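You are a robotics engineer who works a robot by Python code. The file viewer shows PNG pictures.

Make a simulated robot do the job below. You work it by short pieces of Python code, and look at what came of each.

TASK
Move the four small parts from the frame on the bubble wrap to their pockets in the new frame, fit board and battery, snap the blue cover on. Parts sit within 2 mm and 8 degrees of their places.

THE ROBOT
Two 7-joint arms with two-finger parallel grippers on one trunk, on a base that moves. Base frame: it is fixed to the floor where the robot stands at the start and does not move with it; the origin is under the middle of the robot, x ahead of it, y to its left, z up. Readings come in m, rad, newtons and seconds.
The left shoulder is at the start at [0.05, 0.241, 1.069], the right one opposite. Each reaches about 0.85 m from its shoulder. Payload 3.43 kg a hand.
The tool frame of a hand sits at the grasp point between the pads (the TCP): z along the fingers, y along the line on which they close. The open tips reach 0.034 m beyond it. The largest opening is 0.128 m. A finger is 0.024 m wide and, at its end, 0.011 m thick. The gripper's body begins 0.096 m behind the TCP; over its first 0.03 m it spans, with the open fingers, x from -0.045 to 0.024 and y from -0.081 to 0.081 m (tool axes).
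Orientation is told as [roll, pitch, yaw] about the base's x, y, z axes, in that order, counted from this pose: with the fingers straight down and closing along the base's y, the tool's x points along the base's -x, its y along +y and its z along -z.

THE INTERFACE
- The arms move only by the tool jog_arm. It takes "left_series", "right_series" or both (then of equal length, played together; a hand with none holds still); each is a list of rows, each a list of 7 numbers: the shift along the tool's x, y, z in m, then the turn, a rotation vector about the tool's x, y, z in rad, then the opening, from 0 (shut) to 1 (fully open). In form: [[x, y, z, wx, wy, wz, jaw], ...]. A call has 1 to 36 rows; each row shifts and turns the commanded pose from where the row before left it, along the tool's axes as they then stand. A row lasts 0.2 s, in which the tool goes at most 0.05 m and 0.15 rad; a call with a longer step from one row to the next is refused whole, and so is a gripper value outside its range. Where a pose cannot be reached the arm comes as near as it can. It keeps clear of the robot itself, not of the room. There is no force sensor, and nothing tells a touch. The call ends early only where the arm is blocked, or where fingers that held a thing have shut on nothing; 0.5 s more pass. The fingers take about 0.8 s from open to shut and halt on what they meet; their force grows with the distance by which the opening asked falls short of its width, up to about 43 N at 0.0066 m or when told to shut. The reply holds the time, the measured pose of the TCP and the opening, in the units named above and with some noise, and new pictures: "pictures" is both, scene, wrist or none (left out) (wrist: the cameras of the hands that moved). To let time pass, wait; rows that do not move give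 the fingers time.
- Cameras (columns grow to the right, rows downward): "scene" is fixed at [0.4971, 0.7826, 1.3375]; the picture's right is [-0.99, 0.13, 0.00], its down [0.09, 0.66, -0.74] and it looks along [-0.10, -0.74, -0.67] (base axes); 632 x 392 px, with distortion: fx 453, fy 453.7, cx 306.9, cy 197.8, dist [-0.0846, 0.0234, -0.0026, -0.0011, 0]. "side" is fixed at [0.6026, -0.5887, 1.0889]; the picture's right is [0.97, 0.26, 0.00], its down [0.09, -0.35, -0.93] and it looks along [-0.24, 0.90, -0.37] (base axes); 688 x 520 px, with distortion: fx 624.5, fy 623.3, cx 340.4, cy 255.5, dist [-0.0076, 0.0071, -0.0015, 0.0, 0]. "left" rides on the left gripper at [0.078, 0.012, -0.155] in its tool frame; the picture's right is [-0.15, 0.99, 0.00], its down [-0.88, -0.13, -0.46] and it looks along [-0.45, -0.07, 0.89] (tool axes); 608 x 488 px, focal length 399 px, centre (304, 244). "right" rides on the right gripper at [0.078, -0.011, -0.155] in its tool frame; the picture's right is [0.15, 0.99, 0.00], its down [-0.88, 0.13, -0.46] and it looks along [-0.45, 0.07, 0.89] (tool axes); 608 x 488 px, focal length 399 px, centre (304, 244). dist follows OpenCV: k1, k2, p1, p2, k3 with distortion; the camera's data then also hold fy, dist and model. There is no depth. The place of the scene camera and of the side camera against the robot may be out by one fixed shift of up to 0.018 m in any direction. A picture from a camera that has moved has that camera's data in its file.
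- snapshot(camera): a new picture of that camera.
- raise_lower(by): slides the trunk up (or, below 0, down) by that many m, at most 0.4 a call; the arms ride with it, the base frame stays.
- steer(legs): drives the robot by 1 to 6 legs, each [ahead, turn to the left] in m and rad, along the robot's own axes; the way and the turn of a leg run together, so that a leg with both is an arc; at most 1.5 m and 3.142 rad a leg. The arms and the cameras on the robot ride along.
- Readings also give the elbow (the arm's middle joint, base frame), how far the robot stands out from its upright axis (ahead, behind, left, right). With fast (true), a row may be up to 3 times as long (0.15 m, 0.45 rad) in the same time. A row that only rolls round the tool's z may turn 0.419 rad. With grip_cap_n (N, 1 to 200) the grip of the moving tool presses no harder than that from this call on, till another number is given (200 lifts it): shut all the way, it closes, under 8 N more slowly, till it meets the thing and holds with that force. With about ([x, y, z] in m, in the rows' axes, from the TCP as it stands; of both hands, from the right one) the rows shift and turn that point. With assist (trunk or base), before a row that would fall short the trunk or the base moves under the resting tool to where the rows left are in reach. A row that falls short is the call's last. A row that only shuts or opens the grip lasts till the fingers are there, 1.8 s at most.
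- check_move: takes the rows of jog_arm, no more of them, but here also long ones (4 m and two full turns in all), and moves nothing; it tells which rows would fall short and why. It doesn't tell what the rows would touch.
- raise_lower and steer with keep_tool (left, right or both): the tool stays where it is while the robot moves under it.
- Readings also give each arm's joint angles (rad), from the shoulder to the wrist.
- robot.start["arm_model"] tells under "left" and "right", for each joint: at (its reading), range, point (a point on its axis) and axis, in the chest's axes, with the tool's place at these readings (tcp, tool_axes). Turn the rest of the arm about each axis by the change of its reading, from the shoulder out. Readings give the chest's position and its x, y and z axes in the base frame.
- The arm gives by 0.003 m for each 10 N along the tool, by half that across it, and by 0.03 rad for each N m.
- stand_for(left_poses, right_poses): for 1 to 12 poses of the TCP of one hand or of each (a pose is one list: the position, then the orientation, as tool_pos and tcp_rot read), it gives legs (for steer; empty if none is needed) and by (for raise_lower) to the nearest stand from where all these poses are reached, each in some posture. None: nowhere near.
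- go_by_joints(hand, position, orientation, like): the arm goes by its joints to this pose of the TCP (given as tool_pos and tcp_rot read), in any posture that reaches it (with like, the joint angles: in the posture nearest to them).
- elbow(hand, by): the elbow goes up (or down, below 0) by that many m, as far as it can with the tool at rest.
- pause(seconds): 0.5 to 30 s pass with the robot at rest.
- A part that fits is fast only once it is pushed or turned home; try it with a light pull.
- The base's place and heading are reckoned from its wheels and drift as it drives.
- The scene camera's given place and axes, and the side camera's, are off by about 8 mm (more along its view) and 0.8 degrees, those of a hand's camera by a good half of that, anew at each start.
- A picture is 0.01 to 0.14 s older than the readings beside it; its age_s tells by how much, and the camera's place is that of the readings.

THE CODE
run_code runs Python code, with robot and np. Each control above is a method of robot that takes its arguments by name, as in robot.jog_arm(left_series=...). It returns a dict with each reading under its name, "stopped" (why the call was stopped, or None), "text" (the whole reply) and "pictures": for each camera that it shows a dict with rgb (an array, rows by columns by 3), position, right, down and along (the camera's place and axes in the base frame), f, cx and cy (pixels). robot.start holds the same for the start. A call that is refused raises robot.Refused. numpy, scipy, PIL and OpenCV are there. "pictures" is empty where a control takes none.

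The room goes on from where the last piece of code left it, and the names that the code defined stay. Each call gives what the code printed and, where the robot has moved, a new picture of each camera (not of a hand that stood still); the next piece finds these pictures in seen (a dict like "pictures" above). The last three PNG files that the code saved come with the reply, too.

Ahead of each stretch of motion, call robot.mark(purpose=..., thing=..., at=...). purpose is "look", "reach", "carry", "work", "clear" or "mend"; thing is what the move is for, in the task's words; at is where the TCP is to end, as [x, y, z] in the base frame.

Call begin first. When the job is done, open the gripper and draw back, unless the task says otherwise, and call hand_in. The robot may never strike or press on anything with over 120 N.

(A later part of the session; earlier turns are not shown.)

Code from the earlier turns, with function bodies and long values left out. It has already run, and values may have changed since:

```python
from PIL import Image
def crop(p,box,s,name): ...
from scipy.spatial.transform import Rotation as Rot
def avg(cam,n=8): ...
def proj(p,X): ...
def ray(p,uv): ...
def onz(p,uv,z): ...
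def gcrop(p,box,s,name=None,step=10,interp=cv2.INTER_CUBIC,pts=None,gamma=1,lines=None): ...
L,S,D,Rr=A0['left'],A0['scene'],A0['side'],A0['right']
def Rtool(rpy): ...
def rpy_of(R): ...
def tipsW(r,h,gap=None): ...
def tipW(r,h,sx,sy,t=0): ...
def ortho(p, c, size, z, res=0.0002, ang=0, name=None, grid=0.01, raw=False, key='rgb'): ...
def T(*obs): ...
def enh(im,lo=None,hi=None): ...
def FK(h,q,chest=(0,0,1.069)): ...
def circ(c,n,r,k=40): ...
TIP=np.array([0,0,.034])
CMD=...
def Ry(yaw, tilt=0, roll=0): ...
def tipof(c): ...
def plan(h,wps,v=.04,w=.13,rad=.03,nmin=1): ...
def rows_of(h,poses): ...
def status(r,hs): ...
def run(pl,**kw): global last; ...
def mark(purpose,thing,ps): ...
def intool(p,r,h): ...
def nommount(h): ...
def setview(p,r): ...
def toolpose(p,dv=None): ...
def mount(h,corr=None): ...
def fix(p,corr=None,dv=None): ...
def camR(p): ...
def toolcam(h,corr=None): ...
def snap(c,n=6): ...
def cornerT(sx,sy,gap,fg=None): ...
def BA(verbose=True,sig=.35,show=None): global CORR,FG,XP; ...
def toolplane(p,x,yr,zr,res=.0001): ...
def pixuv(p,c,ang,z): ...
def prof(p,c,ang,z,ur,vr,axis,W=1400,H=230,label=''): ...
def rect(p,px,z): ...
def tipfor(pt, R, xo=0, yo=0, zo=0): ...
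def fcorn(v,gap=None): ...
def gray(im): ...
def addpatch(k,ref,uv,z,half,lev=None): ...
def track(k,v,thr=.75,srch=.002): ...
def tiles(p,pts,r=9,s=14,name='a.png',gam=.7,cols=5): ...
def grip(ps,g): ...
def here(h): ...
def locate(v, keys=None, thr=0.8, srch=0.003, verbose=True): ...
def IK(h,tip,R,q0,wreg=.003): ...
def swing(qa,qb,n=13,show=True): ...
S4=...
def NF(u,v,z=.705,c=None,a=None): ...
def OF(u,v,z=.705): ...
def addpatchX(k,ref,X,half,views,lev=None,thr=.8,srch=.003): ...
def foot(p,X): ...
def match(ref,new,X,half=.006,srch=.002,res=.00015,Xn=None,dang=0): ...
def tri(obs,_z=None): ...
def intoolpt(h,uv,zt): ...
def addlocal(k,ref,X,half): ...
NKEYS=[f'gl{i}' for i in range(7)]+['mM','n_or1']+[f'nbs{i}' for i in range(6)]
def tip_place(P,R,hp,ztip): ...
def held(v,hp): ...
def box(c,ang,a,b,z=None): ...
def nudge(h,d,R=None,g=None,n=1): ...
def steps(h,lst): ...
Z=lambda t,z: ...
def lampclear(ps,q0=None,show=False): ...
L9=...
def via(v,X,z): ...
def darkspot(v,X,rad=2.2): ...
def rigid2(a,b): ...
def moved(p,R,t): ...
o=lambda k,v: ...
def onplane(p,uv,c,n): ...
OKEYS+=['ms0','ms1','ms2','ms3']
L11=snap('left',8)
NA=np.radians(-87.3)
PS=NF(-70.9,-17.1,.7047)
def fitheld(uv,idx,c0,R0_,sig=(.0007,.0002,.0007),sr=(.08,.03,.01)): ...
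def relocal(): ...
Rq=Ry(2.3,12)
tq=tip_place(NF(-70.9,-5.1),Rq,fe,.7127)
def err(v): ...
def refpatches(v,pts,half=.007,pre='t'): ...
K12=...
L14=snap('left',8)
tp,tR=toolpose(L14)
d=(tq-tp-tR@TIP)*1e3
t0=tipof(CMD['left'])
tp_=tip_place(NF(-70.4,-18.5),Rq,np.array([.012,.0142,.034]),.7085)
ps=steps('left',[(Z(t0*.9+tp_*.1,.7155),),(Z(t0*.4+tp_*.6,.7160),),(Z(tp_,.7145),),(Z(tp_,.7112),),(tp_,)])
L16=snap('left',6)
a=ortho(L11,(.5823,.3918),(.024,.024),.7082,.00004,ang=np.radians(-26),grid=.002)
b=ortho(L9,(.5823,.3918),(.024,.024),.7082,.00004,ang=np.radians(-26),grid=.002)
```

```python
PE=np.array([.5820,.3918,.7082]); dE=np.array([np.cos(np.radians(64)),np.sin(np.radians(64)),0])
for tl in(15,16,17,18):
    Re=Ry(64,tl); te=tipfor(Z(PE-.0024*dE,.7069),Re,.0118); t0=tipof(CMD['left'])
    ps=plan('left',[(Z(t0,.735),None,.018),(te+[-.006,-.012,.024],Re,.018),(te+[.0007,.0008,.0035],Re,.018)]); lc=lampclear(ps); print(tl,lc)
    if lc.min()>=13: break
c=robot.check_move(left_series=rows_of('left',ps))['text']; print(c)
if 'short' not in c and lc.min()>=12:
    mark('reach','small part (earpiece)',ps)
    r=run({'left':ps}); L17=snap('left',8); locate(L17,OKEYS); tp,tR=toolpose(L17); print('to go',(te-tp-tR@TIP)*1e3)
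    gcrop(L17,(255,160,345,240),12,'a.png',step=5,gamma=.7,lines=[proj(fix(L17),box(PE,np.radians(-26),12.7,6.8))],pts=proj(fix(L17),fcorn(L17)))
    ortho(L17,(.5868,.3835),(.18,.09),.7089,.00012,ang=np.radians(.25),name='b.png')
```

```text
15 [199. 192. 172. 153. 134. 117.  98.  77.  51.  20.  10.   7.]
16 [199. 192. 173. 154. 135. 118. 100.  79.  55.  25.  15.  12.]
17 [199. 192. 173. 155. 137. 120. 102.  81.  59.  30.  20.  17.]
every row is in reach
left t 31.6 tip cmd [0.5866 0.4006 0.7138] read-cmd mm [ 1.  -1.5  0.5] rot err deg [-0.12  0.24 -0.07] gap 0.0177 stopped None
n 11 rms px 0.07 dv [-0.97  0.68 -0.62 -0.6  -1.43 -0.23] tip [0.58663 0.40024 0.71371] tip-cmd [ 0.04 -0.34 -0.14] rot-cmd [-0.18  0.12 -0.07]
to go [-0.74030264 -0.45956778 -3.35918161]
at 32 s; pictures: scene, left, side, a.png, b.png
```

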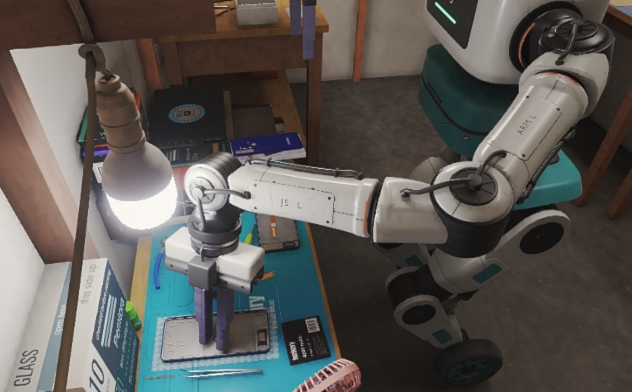

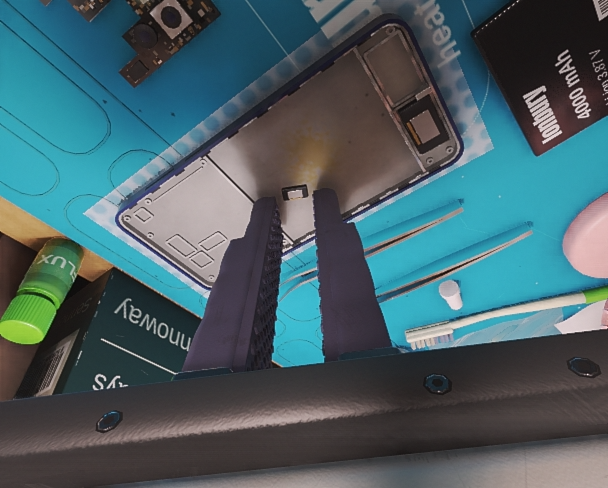

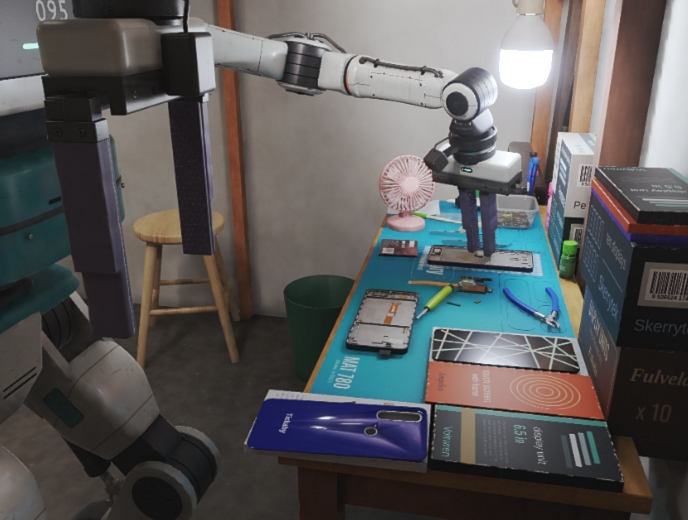

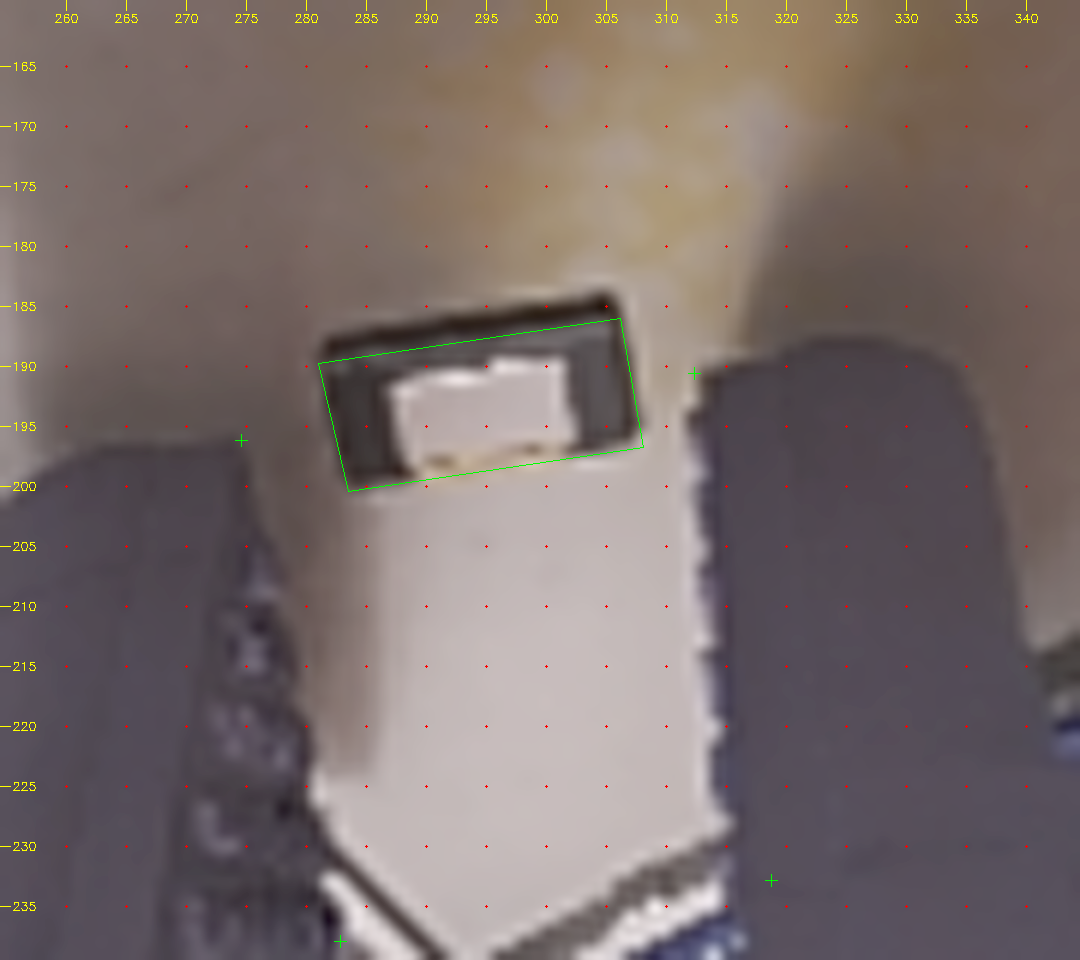

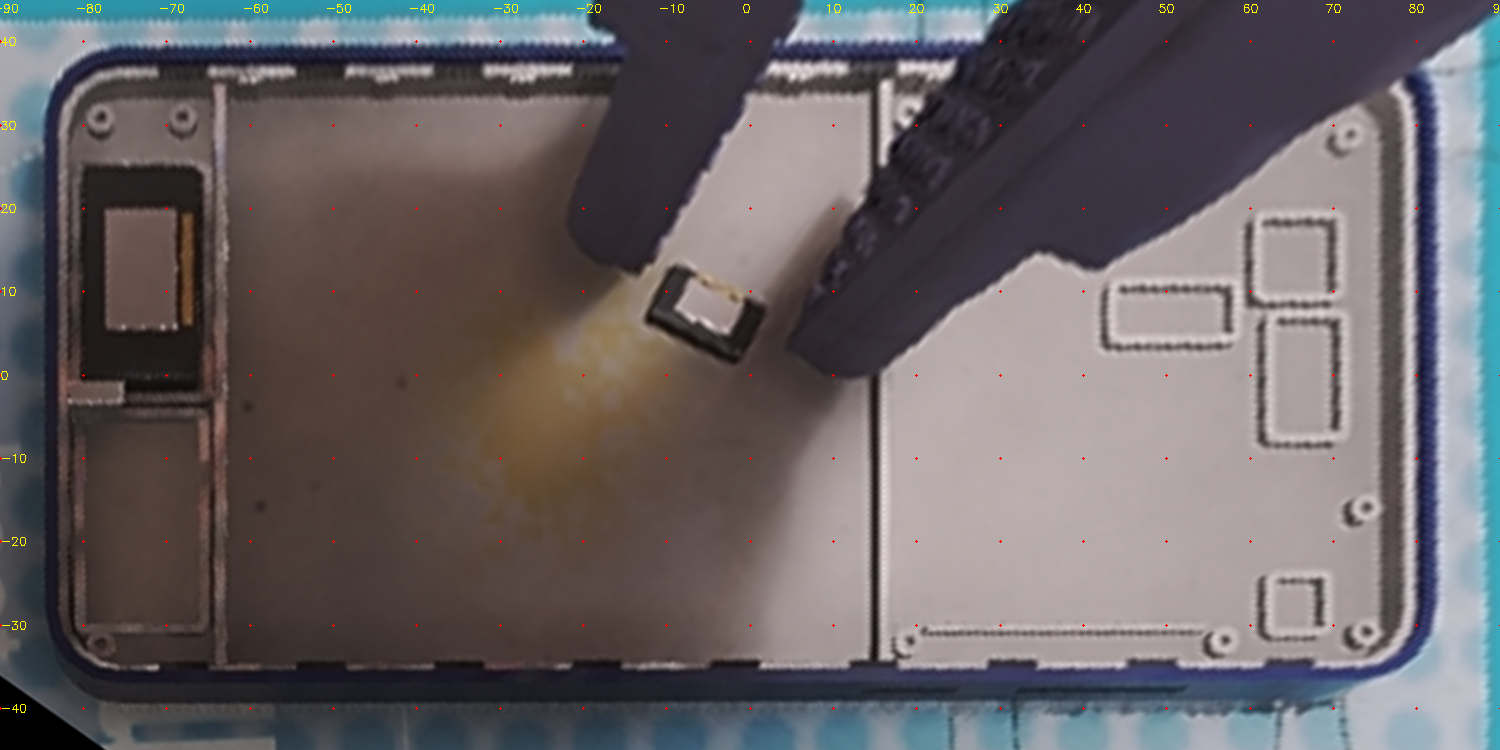

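```python
ps=nudge('left',(-.75,-.55,-3.55),n=2); mark('reach','small part (earpiece)',ps)
r=run({'left':ps}); L18=snap('left',6); locate(L18,OKEYS); tp,tR=toolpose(L18); d=(te-tp-tR@TIP)*1e3; print('to go',d)
if d[2]>-.4:
    ps=grip(here('left'),0)[1:]; r=run({'left':ps},grip_cap_n=3); L19=snap('left',8); locate(L19,OKEYS); tp,tR=toolpose(L19); print('to go',(te-tp-tR@TIP)*1e3)
    gcrop(L19,(255,160,345,240),12,'a.png',step=5,gamma=.6,lines=[proj(fix(L19),box(PE,np.radians(-26),12.7,6.8))],pts=proj(fix(L19),fcorn(L19)))
```

```text
left t 32.3 tip cmd [0.5858 0.4    0.7103] read-cmd mm [ 1.2 -0.8 -0.8] rot err deg [-0.06  0.09 -0.1 ] gap 0.0176 stopped None
n 11 rms px 0.07 dv [-1.14  0.73  0.47 -0.14 -1.59  0.62] tip [0.58614 0.39973 0.7104 ] tip-cmd [ 0.3  -0.31  0.1 ] rot-cmd [-0.16  0.   -0.11]
to go [-0.24772928  0.05941255 -0.05498317]
left t 33.2 tip cmd [0.5858 0.4    0.7103] read-cmd mm [-0.7  0.4  0.5] rot err deg [-0.06  0.09 -0.1 ] gap 0.0127 stopped None
n 11 rms px 0.08 dv [-0.32 -0.45 -0.33 -0.87 -1.3  -0.16] tip [0.58511 0.39975 0.71041] tip-cmd [-0.73 -0.29  0.11] rot-cmd [-0.16 -0.01 -0.14]
to go [ 0.78207381  0.03640955 -0.05816367]
at 33 s; pictures: scene, left, side, a.png
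```

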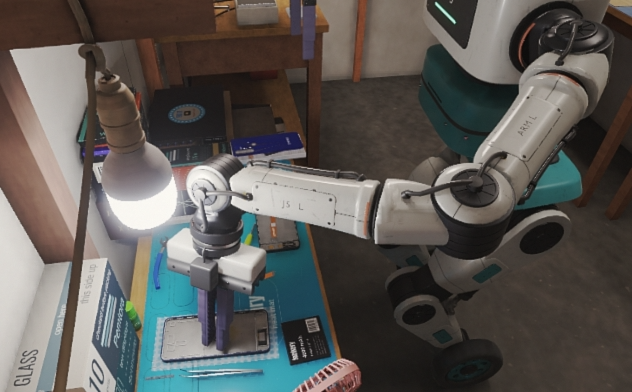

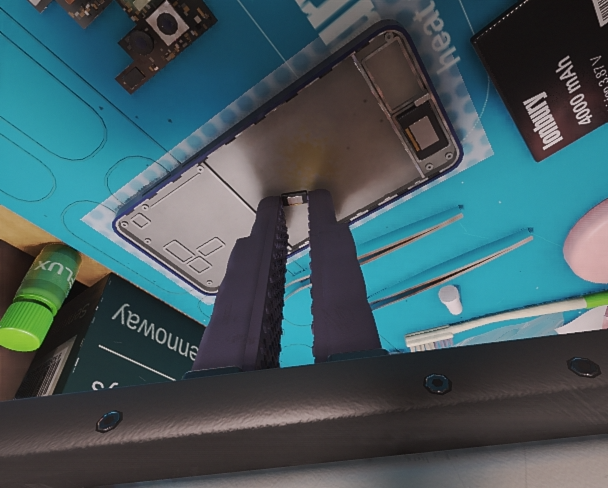

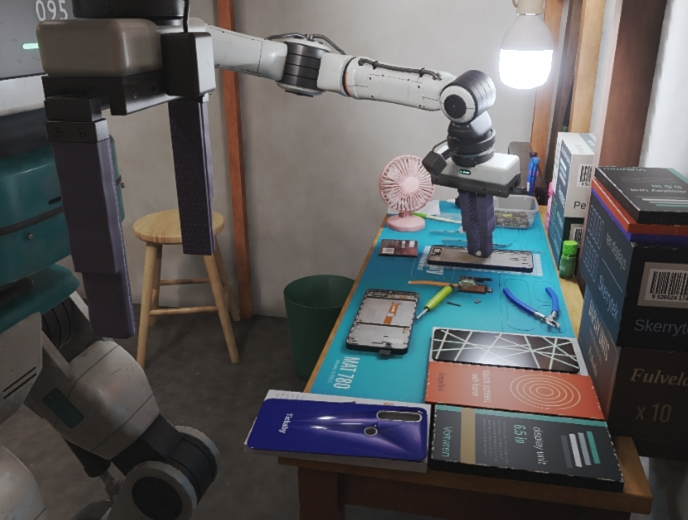

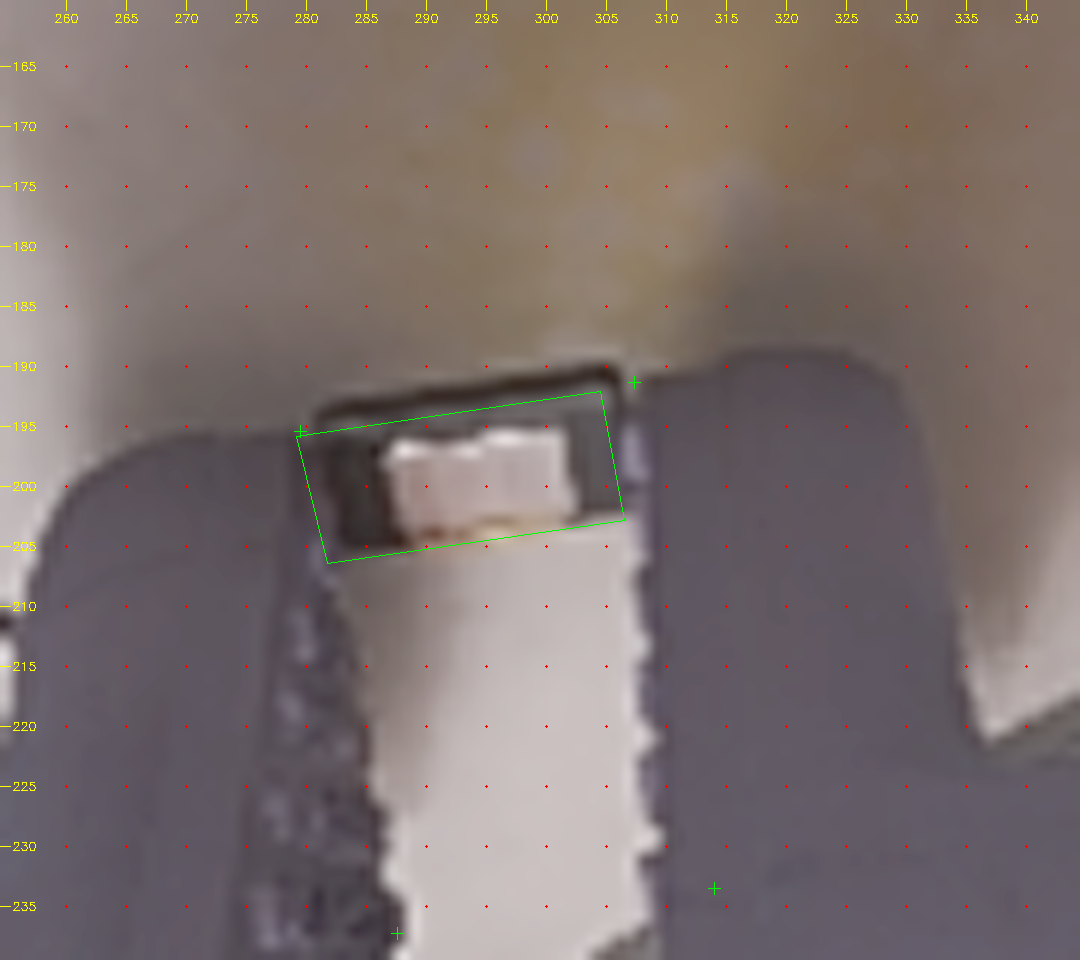

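```python
tp,tR=toolpose(L19); he=tR.T@(PE-tp); he[1]+=.00075; print(he)
PB=NF(70.3,-.3,.7047); print(PB)
Rq=Ry(-87.3,17); tq=tip_place(PB,Rq,he,.7095+.0118*np.sin(np.radians(17))); t0=tipof(CMD['left'])
ps=plan('left',[(t0+[-.004,-.008,.022],Re,0),((.52,.23,.755),Ry(-12,17),0),(tq+[0,.004,.017],Rq,0),(tq+[0,.0005,.003],Rq,0)],w=.145); lc=lampclear(ps,show=True); print(lc)
c=robot.check_move(left_series=rows_of('left',ps))['text']; print(c)
if 'short' not in c and lc.min()>=12:
    mark('carry','small part (earpiece)',ps)
    r=run({'left':ps}); print(r['left_joint angles']); L20=snap('left',8)
    ob=locate(L20,NKEYS+['n_white']); print([(o[0],np.round(o[2]-proj(fix(L20),o[1]),2).tolist()) for o in ob]); tp,tR=toolpose(L20); print('to go',(tq-tp-tR@TIP)*1e3)
    gcrop(L20,(240,140,360,240),10,'a.png',step=5,gamma=.8,lines=[proj(fix(L20),box(PB,NA,9,15.2,.7057))])
    ortho(L20,NF(55,0)[:2],(.07,.082),.7057,.00007,ang=NA,grid=.005,name='b.png')
```

```text
[0.0087822  0.00004563 0.03364648]
[0.47811192 0.06606391 0.7047    ]
q end [ 1.26  0.56 -1.44  1.63  1.44 -1.28 -0.49] err 0.0 wrist [0.475 0.137 0.974]
[ 20.  28.  52.  70.  82.  92. 101. 111. 120. 119. 121. 126. 135. 148. 160. 170. 174. 175. 179. 179. 181.]
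every row is in reach
left t 37.8 tip cmd [0.4785 0.0581 0.7159] read-cmd mm [-1.2 -1.5 -0.6] rot err deg [-0.01 -0.11 -0.16] gap 0.0127 stopped None
[1.278, 0.56, -1.471, 1.634, 1.457, -1.264, -0.485]
n 7 rms px 0.05 dv [ 0.74  0.3  -0.56 -0.24  0.53 -1.06] tip [0.47756 0.05759 0.71468] tip-cmd [-0.91 -0.48 -1.27] rot-cmd [-0.02  0.02 -0.21]
[('gl0', [-0.08, 0.08]), ('gl1', [-0.05, 0.02]), ('gl2', [-0.04, -0.03]), ('gl3', [0.01, -0.08]), ('gl4', [0.07, 0.02]), ('gl5', [0.01, 0.03]), ('gl6', [0.07, -0.03])]
to go [ 0.91145961 -0.02062138 -1.73342232]
at 38 s; pictures: scene, left, side, a.png, b.png
```

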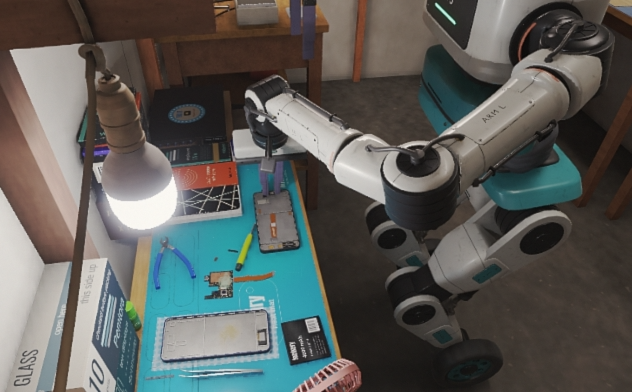

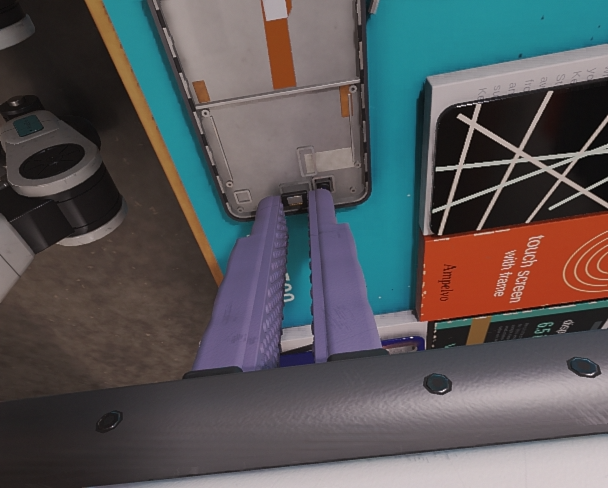

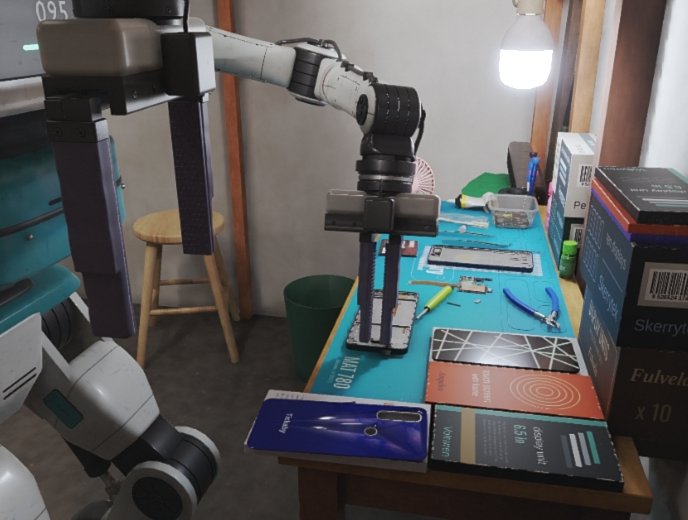

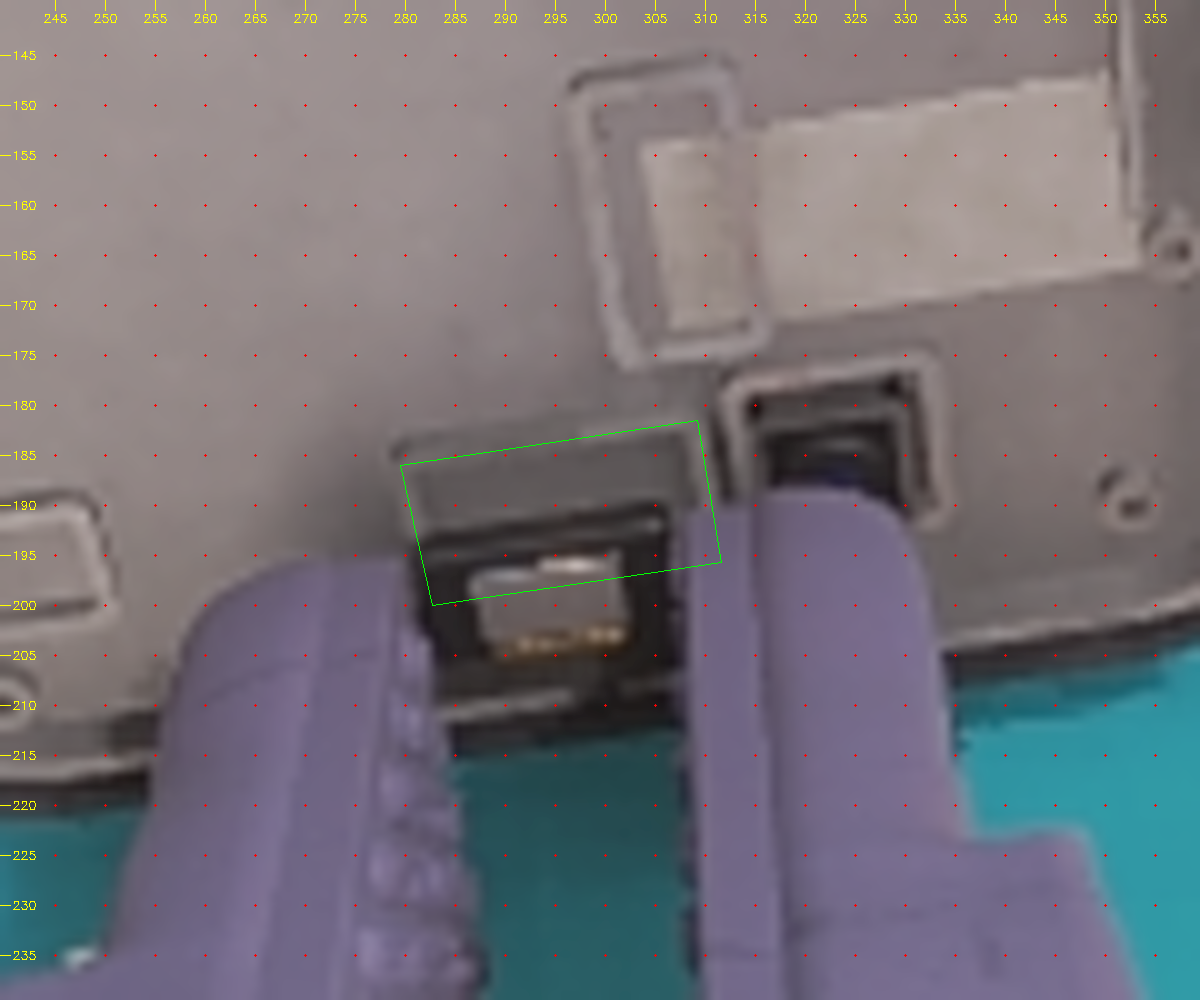

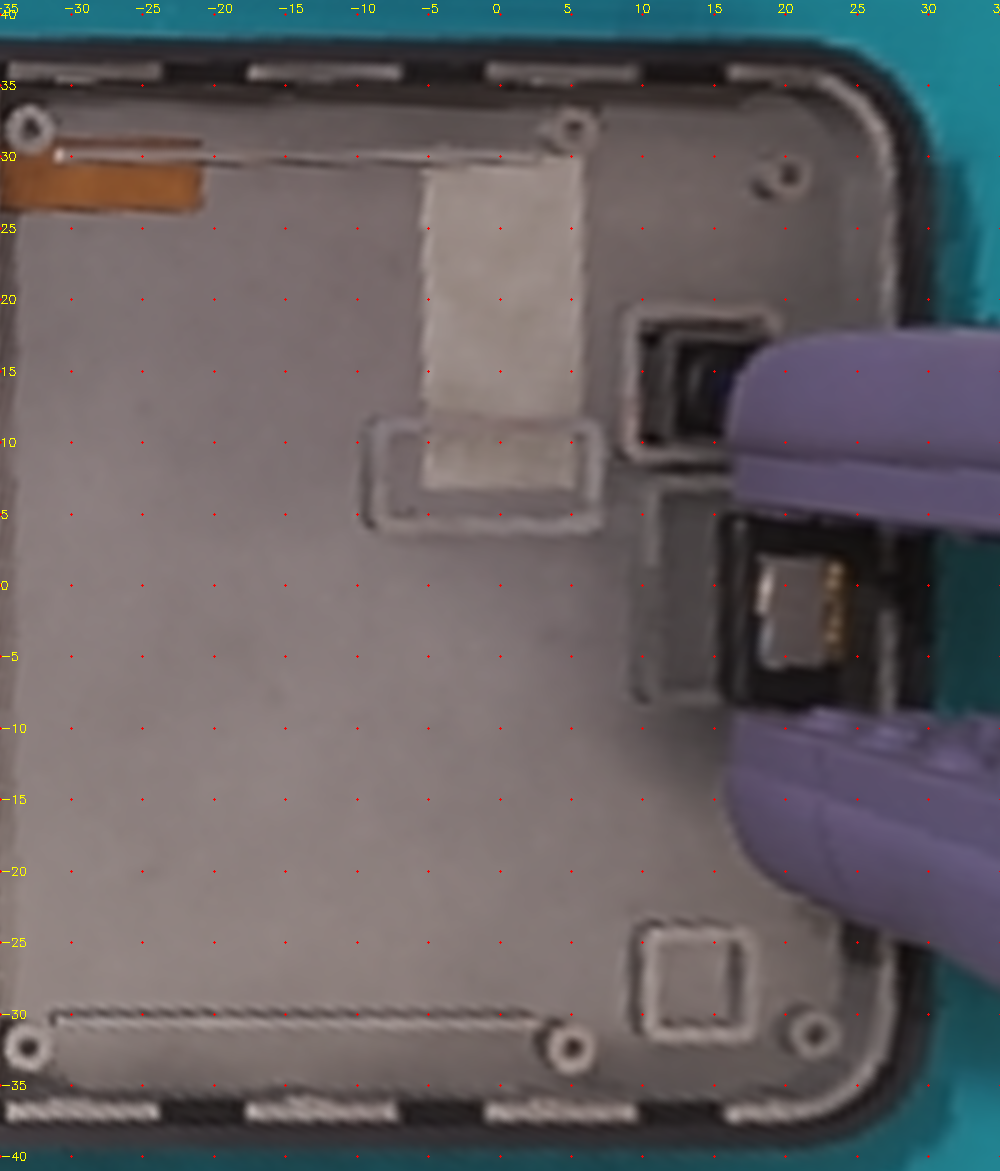

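```python
K20=refpatches(L20,[NF(22,28,.706),NF(54,8,.7055),NF(68,-28,.7057),NF(15,2,.7055),NF(18,-31,.706),NF(57,28,.7055)],pre='k20_')+[f'gl{i}' for i in range(7)]
ps=nudge('left',(.9,.05,-1.7)); mark('carry','small part (earpiece)',ps)
r=run({'left':ps}); L21=snap('left',6); locate(L21,K20); tp,tR=toolpose(L21); d=(tq-tp-tR@TIP)*1e3; print('to go',d)
if abs(d[0])<.45 and abs(d[1])<.45:
    ps=grip(here('left'),.0175)[1:]; mark('clear','small part (earpiece)',ps)
    r=run({'left':ps}); L22=snap('left',8); locate(L22,K20)
    gcrop(L22,(255,160,345,240),12,'a.png',step=5,gamma=.7,lines=[proj(fix(L22),box(PB,NA,6.8,12.7,.7072))])
```

```text
left t 38.4 tip cmd [0.4794 0.0581 0.7142] read-cmd mm [-0.4 -0.6 -0.1] rot err deg [-0.01 -0.11 -0.16] gap 0.0127 stopped None
n 13 rms px 0.05 dv [ 0.49  0.39 -0.35 -0.32  0.73  0.25] tip [0.4791  0.0579  0.71356] tip-cmd [-0.27 -0.22 -0.69] rot-cmd [-0.04 -0.03 -0.1 ]
to go [-0.62886733 -0.33284175 -0.60753275]
at 38 s; pictures: scene, side
```

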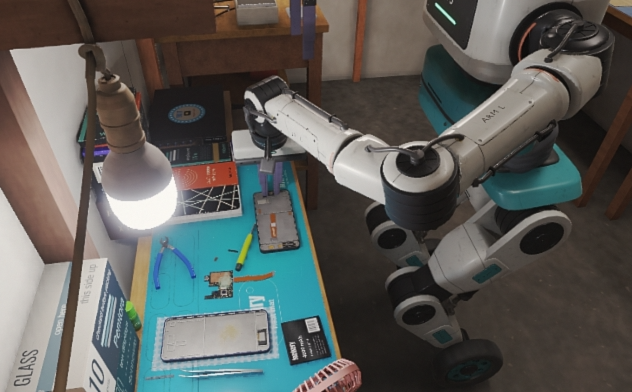

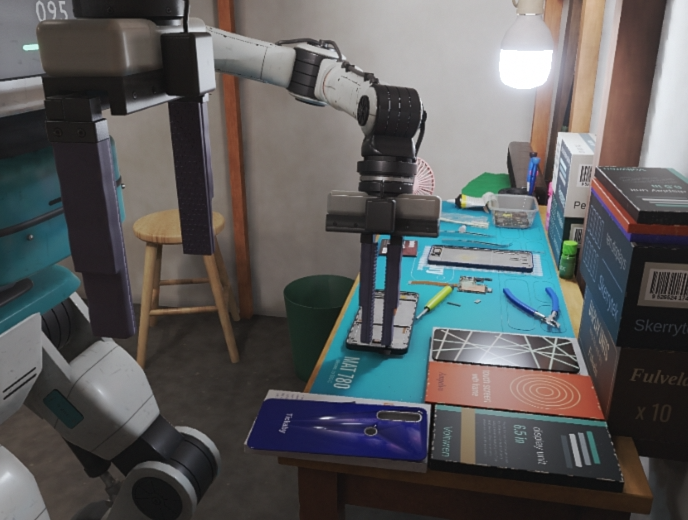

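```python
ps=grip(nudge('left',(-.55,-.3,-.5)),.0175); mark('carry','small part (earpiece)',ps)
r=run({'left':ps}); L22=snap('left',8); locate(L22,K20); D22=snap('side',3)
gcrop(L22,(255,160,345,240),12,'a.png',step=5,gamma=.7,lines=[proj(fix(L22),box(PB,NA,6.8,12.7,.7072))])
gcrop(D22,(355,315,420,360),16,'b.png',step=5,gamma=.7,lines=[proj(fix(D22),box(PB,NA,6.8,12.7,.7072))]);
```

```text
left t 39.3 tip cmd [0.4788 0.0578 0.7137] read-cmd mm [ 0.5 -0.8 -0.3] rot err deg [-0.01 -0.16 -0.14] gap 0.0178 stopped None
n 13 rms px 0.06 dv [-0.32  0.75 -0.54 -0.44  1.78 -0.61] tip [0.4791  0.05784 0.71277] tip-cmd [ 0.29  0.02 -0.98] rot-cmd [-0.07 -0.05 -0.1 ]
at 39 s; pictures: scene, left, side, a.png, b.png
```

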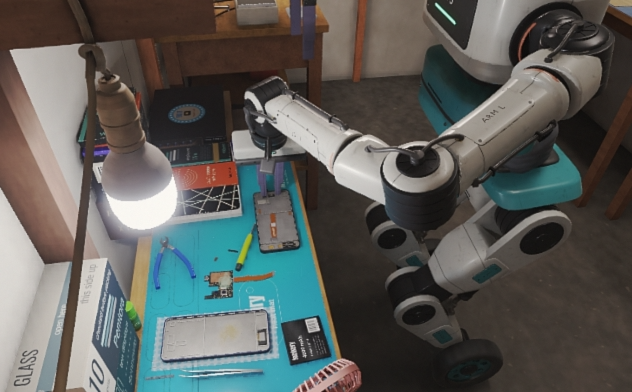

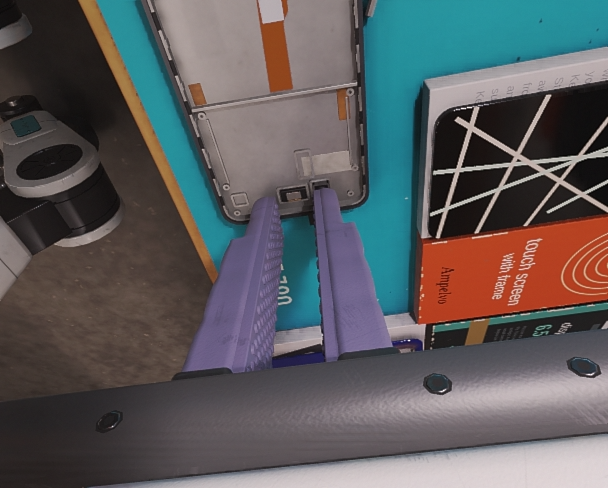

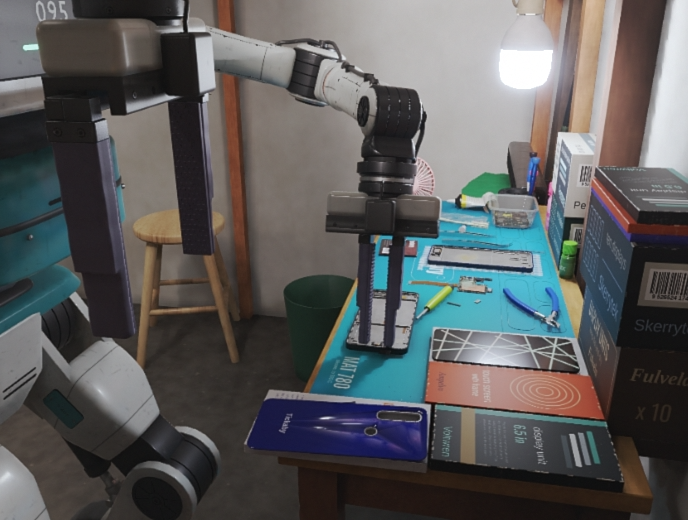

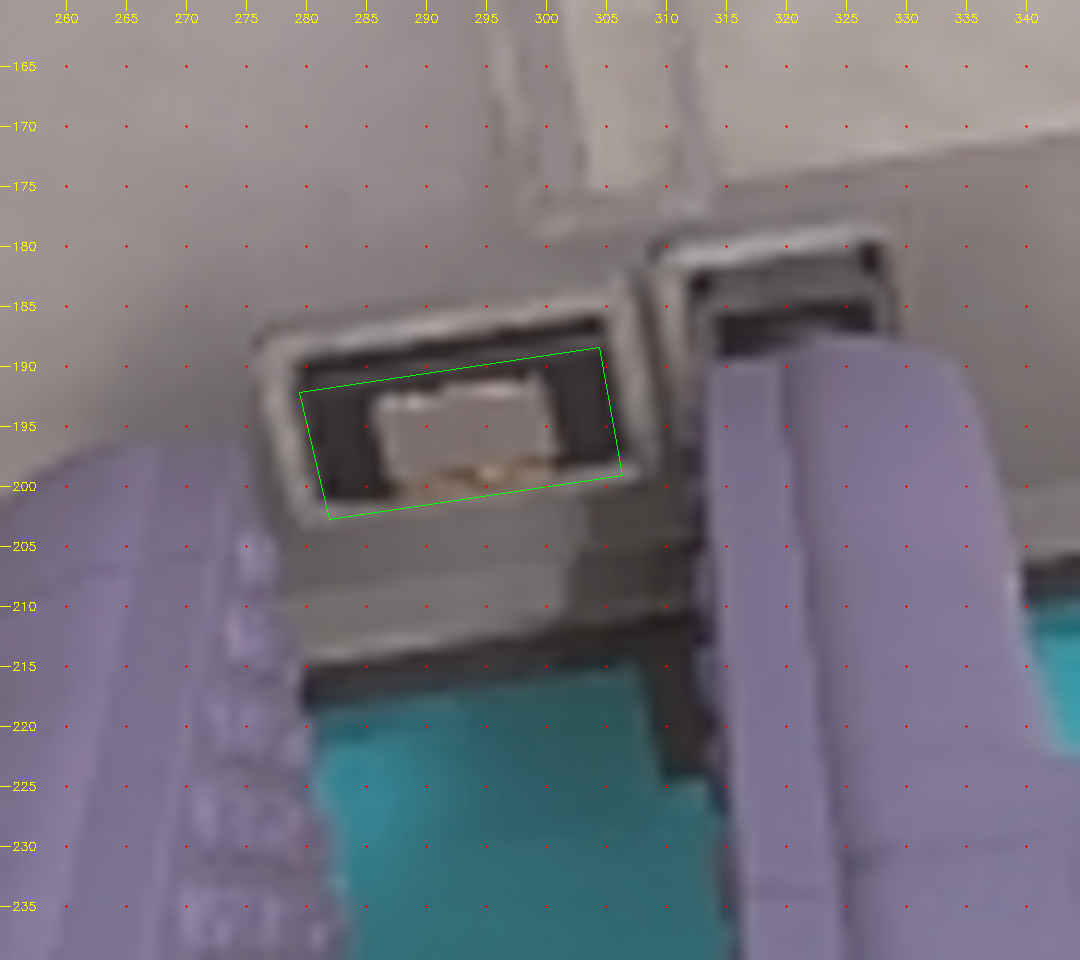

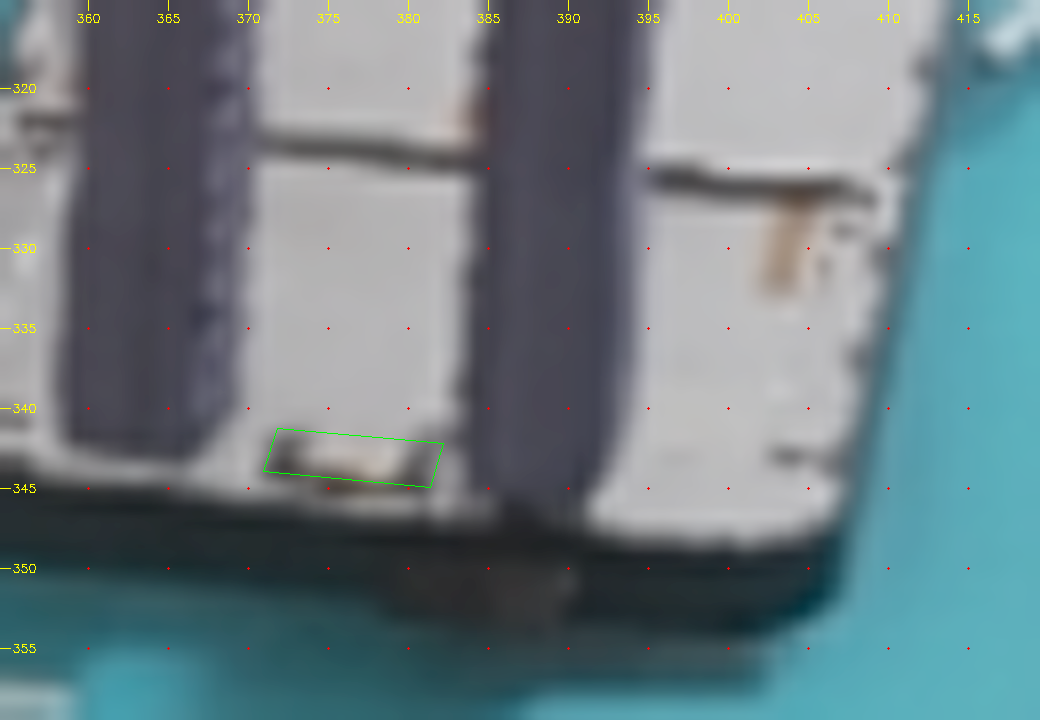

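```python
t0=tipof(CMD['left']); tp_=tip_place(NF(69.6,-.3),Rq,np.array([.012,.0142,.034]),.7106)
ps=steps('left',[(Z(t0*.9+tp_*.1,.7165),),(Z(t0*.4+tp_*.6,.7170),),(Z(tp_,.7158),),(Z(tp_,.7130),),(tp_,)])
mark('work','small part (earpiece)',ps)
r=run({'left':ps}); L23=snap('left',6); locate(L23,K20); S23=snap('scene',4); D23=snap('side',3); print(fcorn(L23))
Image.fromarray(np.hstack([toolplane(L20,.012,(-.022,.022),(.005,.04),.00005),toolplane(L22,.012,(.0,.024),(.005,.04),.00005)])).save('a.png')
OC=np.array([.5853,.3837]);OA=np.radians(.25)
ims=[ortho(v,OF(-70,15)[:2],(.03,.056),.7089,.00005,ang=OA,grid=.005) for v in(L19,L11)]
Image.fromarray((255*(np.hstack(ims)/255.)**.6).astype(np.uint8)).save('b.png')
for X in [OF(-71,13,.709),OF(-76,-32,.709),OF(78,32,.709),OF(78,-32,.709)]:
    m,s=match(S12,S23,X,.010,.003); print(np.round((onz(fix(S),m,X[2])-X)*1e3,2),round(float(s),2))
```

```text
left t 40.6 tip cmd [0.4644 0.0546 0.7106] read-cmd mm [-1.2 -0.4  0.8] rot err deg [-0.01 -0.11  0.07] gap 0.0178 stopped None
n 10 rms px 0.09 dv [ 0.62  0.87 -0.09  0.01  0.67 -1.8 ] tip [0.46351 0.0548  0.71182] tip-cmd [-0.92  0.17  1.22] rot-cmd [ 0.   -0.04 -0.08]
[[0.45446934 0.04313502 0.71528105]
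 [0.47357686 0.04400914 0.71529591]
 [0.4534467  0.06560582 0.70840321]
 [0.47255422 0.06647994 0.70841807]]
[ 0.06 -0.08  0.  ] 0.99
[ 0.01 -0.1   0.  ] 0.98
[-0.06 -0.04  0.  ] 1.0
[ 0.  -0.1  0. ] 0.98
at 41 s; pictures: scene, left, side, a.png, b.png
```

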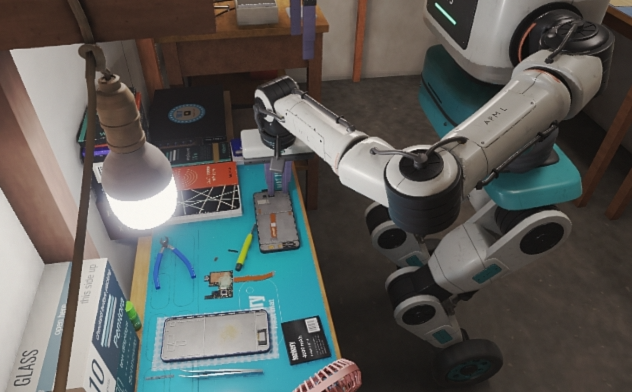

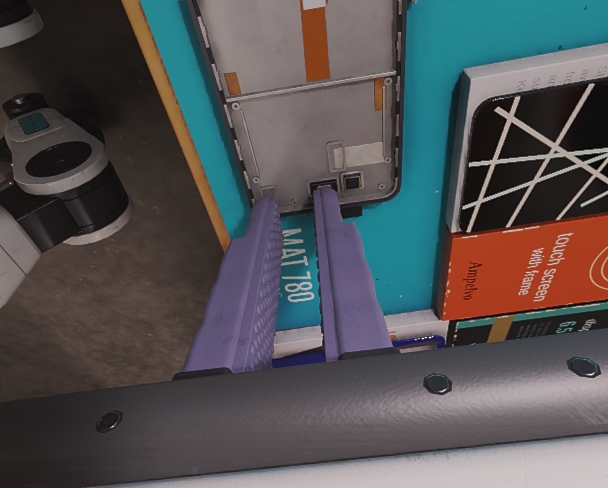

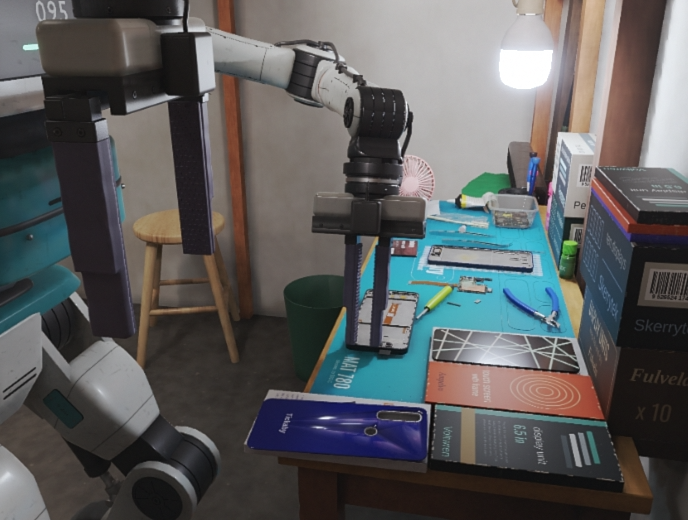

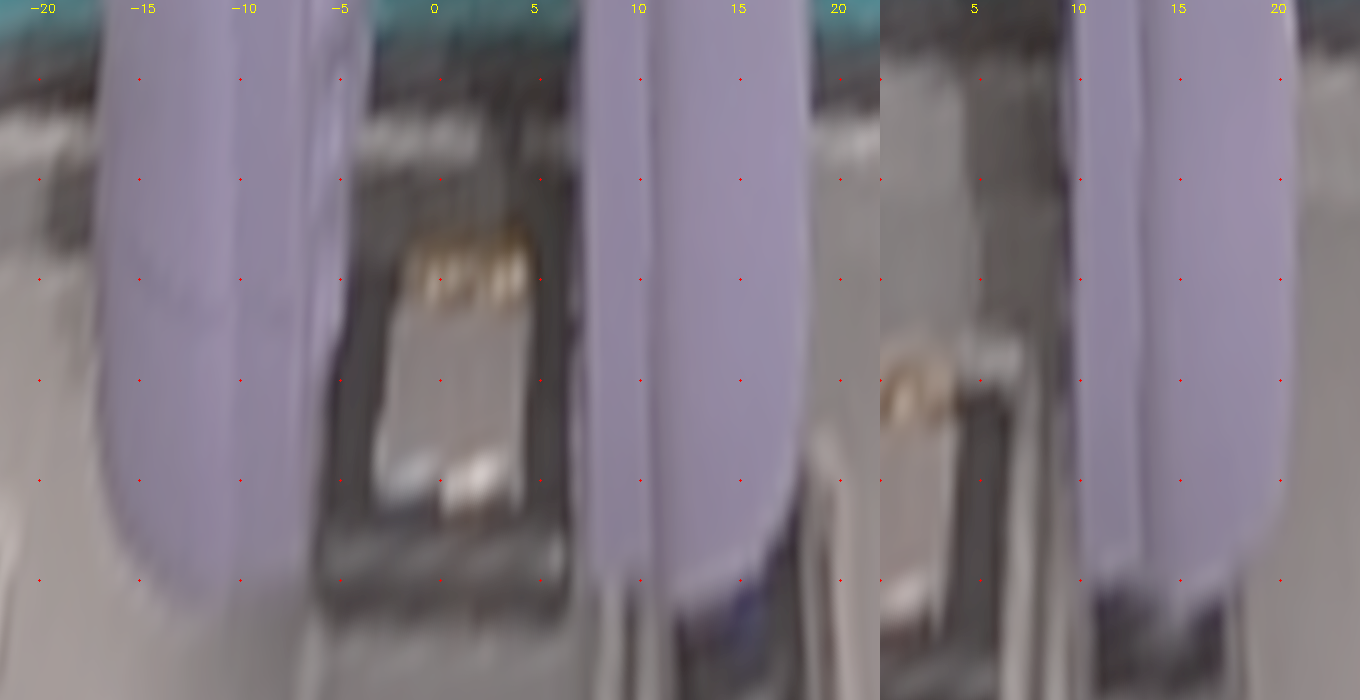

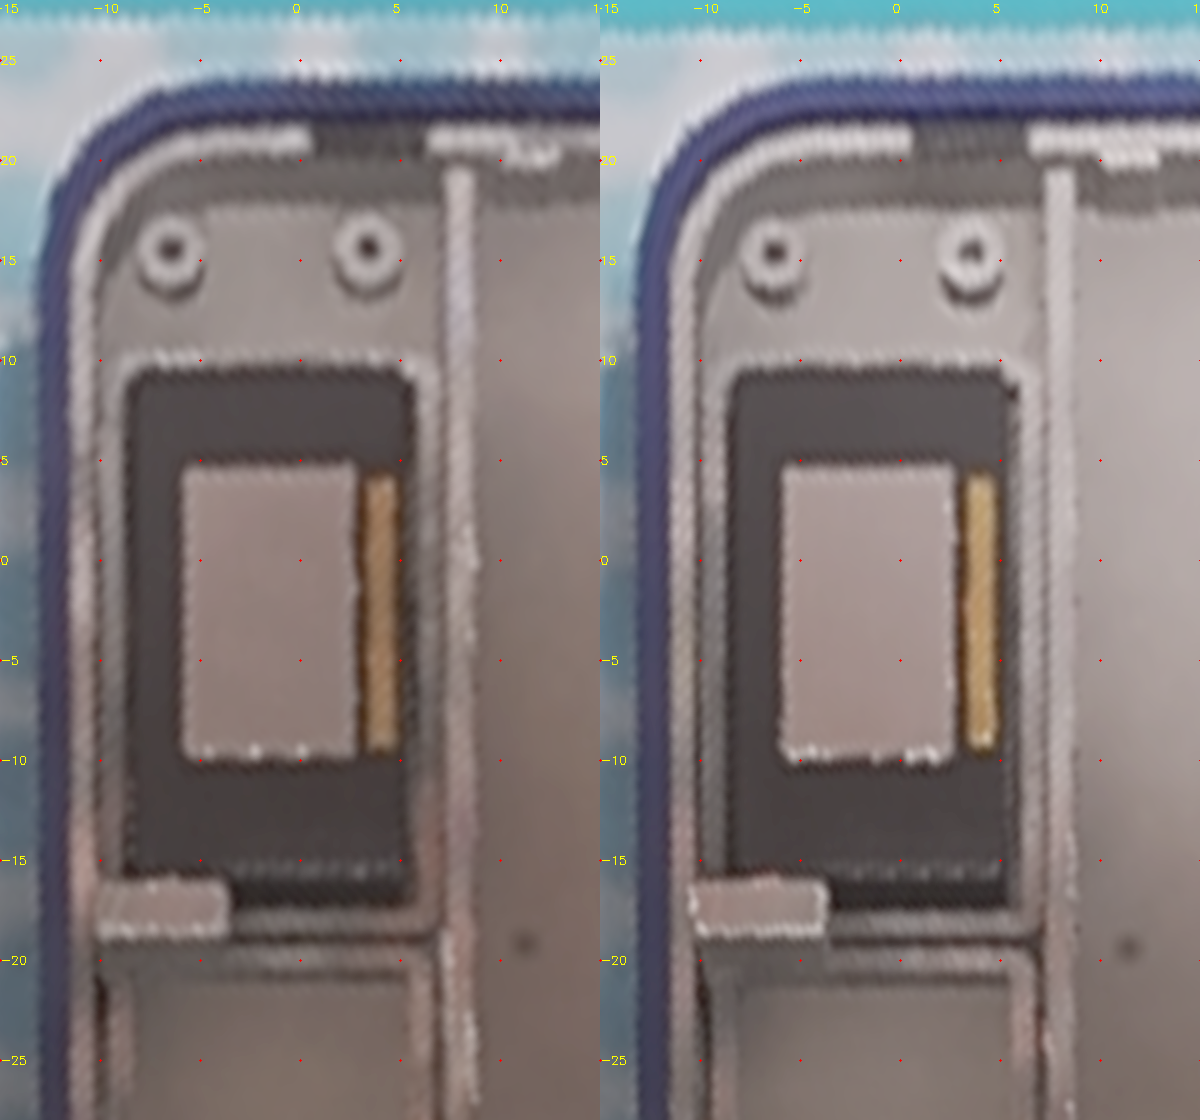

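```python
Rk=Rot.from_euler('z',.25,degrees=True).as_matrix()@Rot.from_euler('x',2.5,degrees=True).as_matrix()@Ry(0,11)
PKo=OF(-71.5,11.8,.7089); GK=.0285
tk=tipfor(OF(-72.8,25.3-GK*500,.7079),Rk,.0118); t0=tipof(CMD['left'])
ps=plan('left',[(Z(t0,.738),None,.018),(tk+[-.002,-.008,.026],Rk,GK),(tk+[.0004,.0006,.0055],Rk,GK)],w=.145); lc=lampclear(ps,show=True); print(lc)
c=robot.check_move(left_series=rows_of('left',ps))['text']; print(c)
if 'short' not in c and lc.min()>=12:
    mark('reach','small part (speaker)',ps)
    r=run({'left':ps}); L24=snap('left',8); locate(L24,OKEYS); tp,tR=toolpose(L24); print('to go',(tk-tp-tR@TIP)*1e3); D24=snap('side',3); S24=snap('scene',3)
    gcrop(L24,(235,150,365,250),10,'a.png',step=5,gamma=.8,lines=[proj(fix(L24),box(PKo,OA,13.7,25.6))],pts=proj(fix(L24),fcorn(L24)))
    Image.fromarray(ortho(L24,OF(-70,15)[:2],(.03,.056),.7089,.00005,ang=OA,grid=.005)).save('b.png')
```

```text
q end [ 1.26  1.1  -1.42  1.59  1.29 -1.29  0.53] err 0.0 wrist [0.473 0.383 0.98 ]
[186. 184. 178. 172. 155. 139. 120. 105.  98.  95.  84.  74.  72.  73.]
every row is in reach
left t 44.0 tip cmd [0.5244 0.395  0.7156] read-cmd mm [-2.2 -0.9  0.4] rot err deg [-0.14 -0.07 -0.13] gap 0.0288 stopped None
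n 13 rms px 0.05 dv [-0.75 -0.12  0.15 -0.33  0.39  2.04] tip [0.5219  0.39357 0.71613] tip-cmd [-2.53 -1.41  0.48] rot-cmd [-0.11 -0.01 -0.05]
to go [ 2.13366748  0.81381051 -5.9841835 ]
at 44 s; pictures: scene, left, side, a.png, b.png
```

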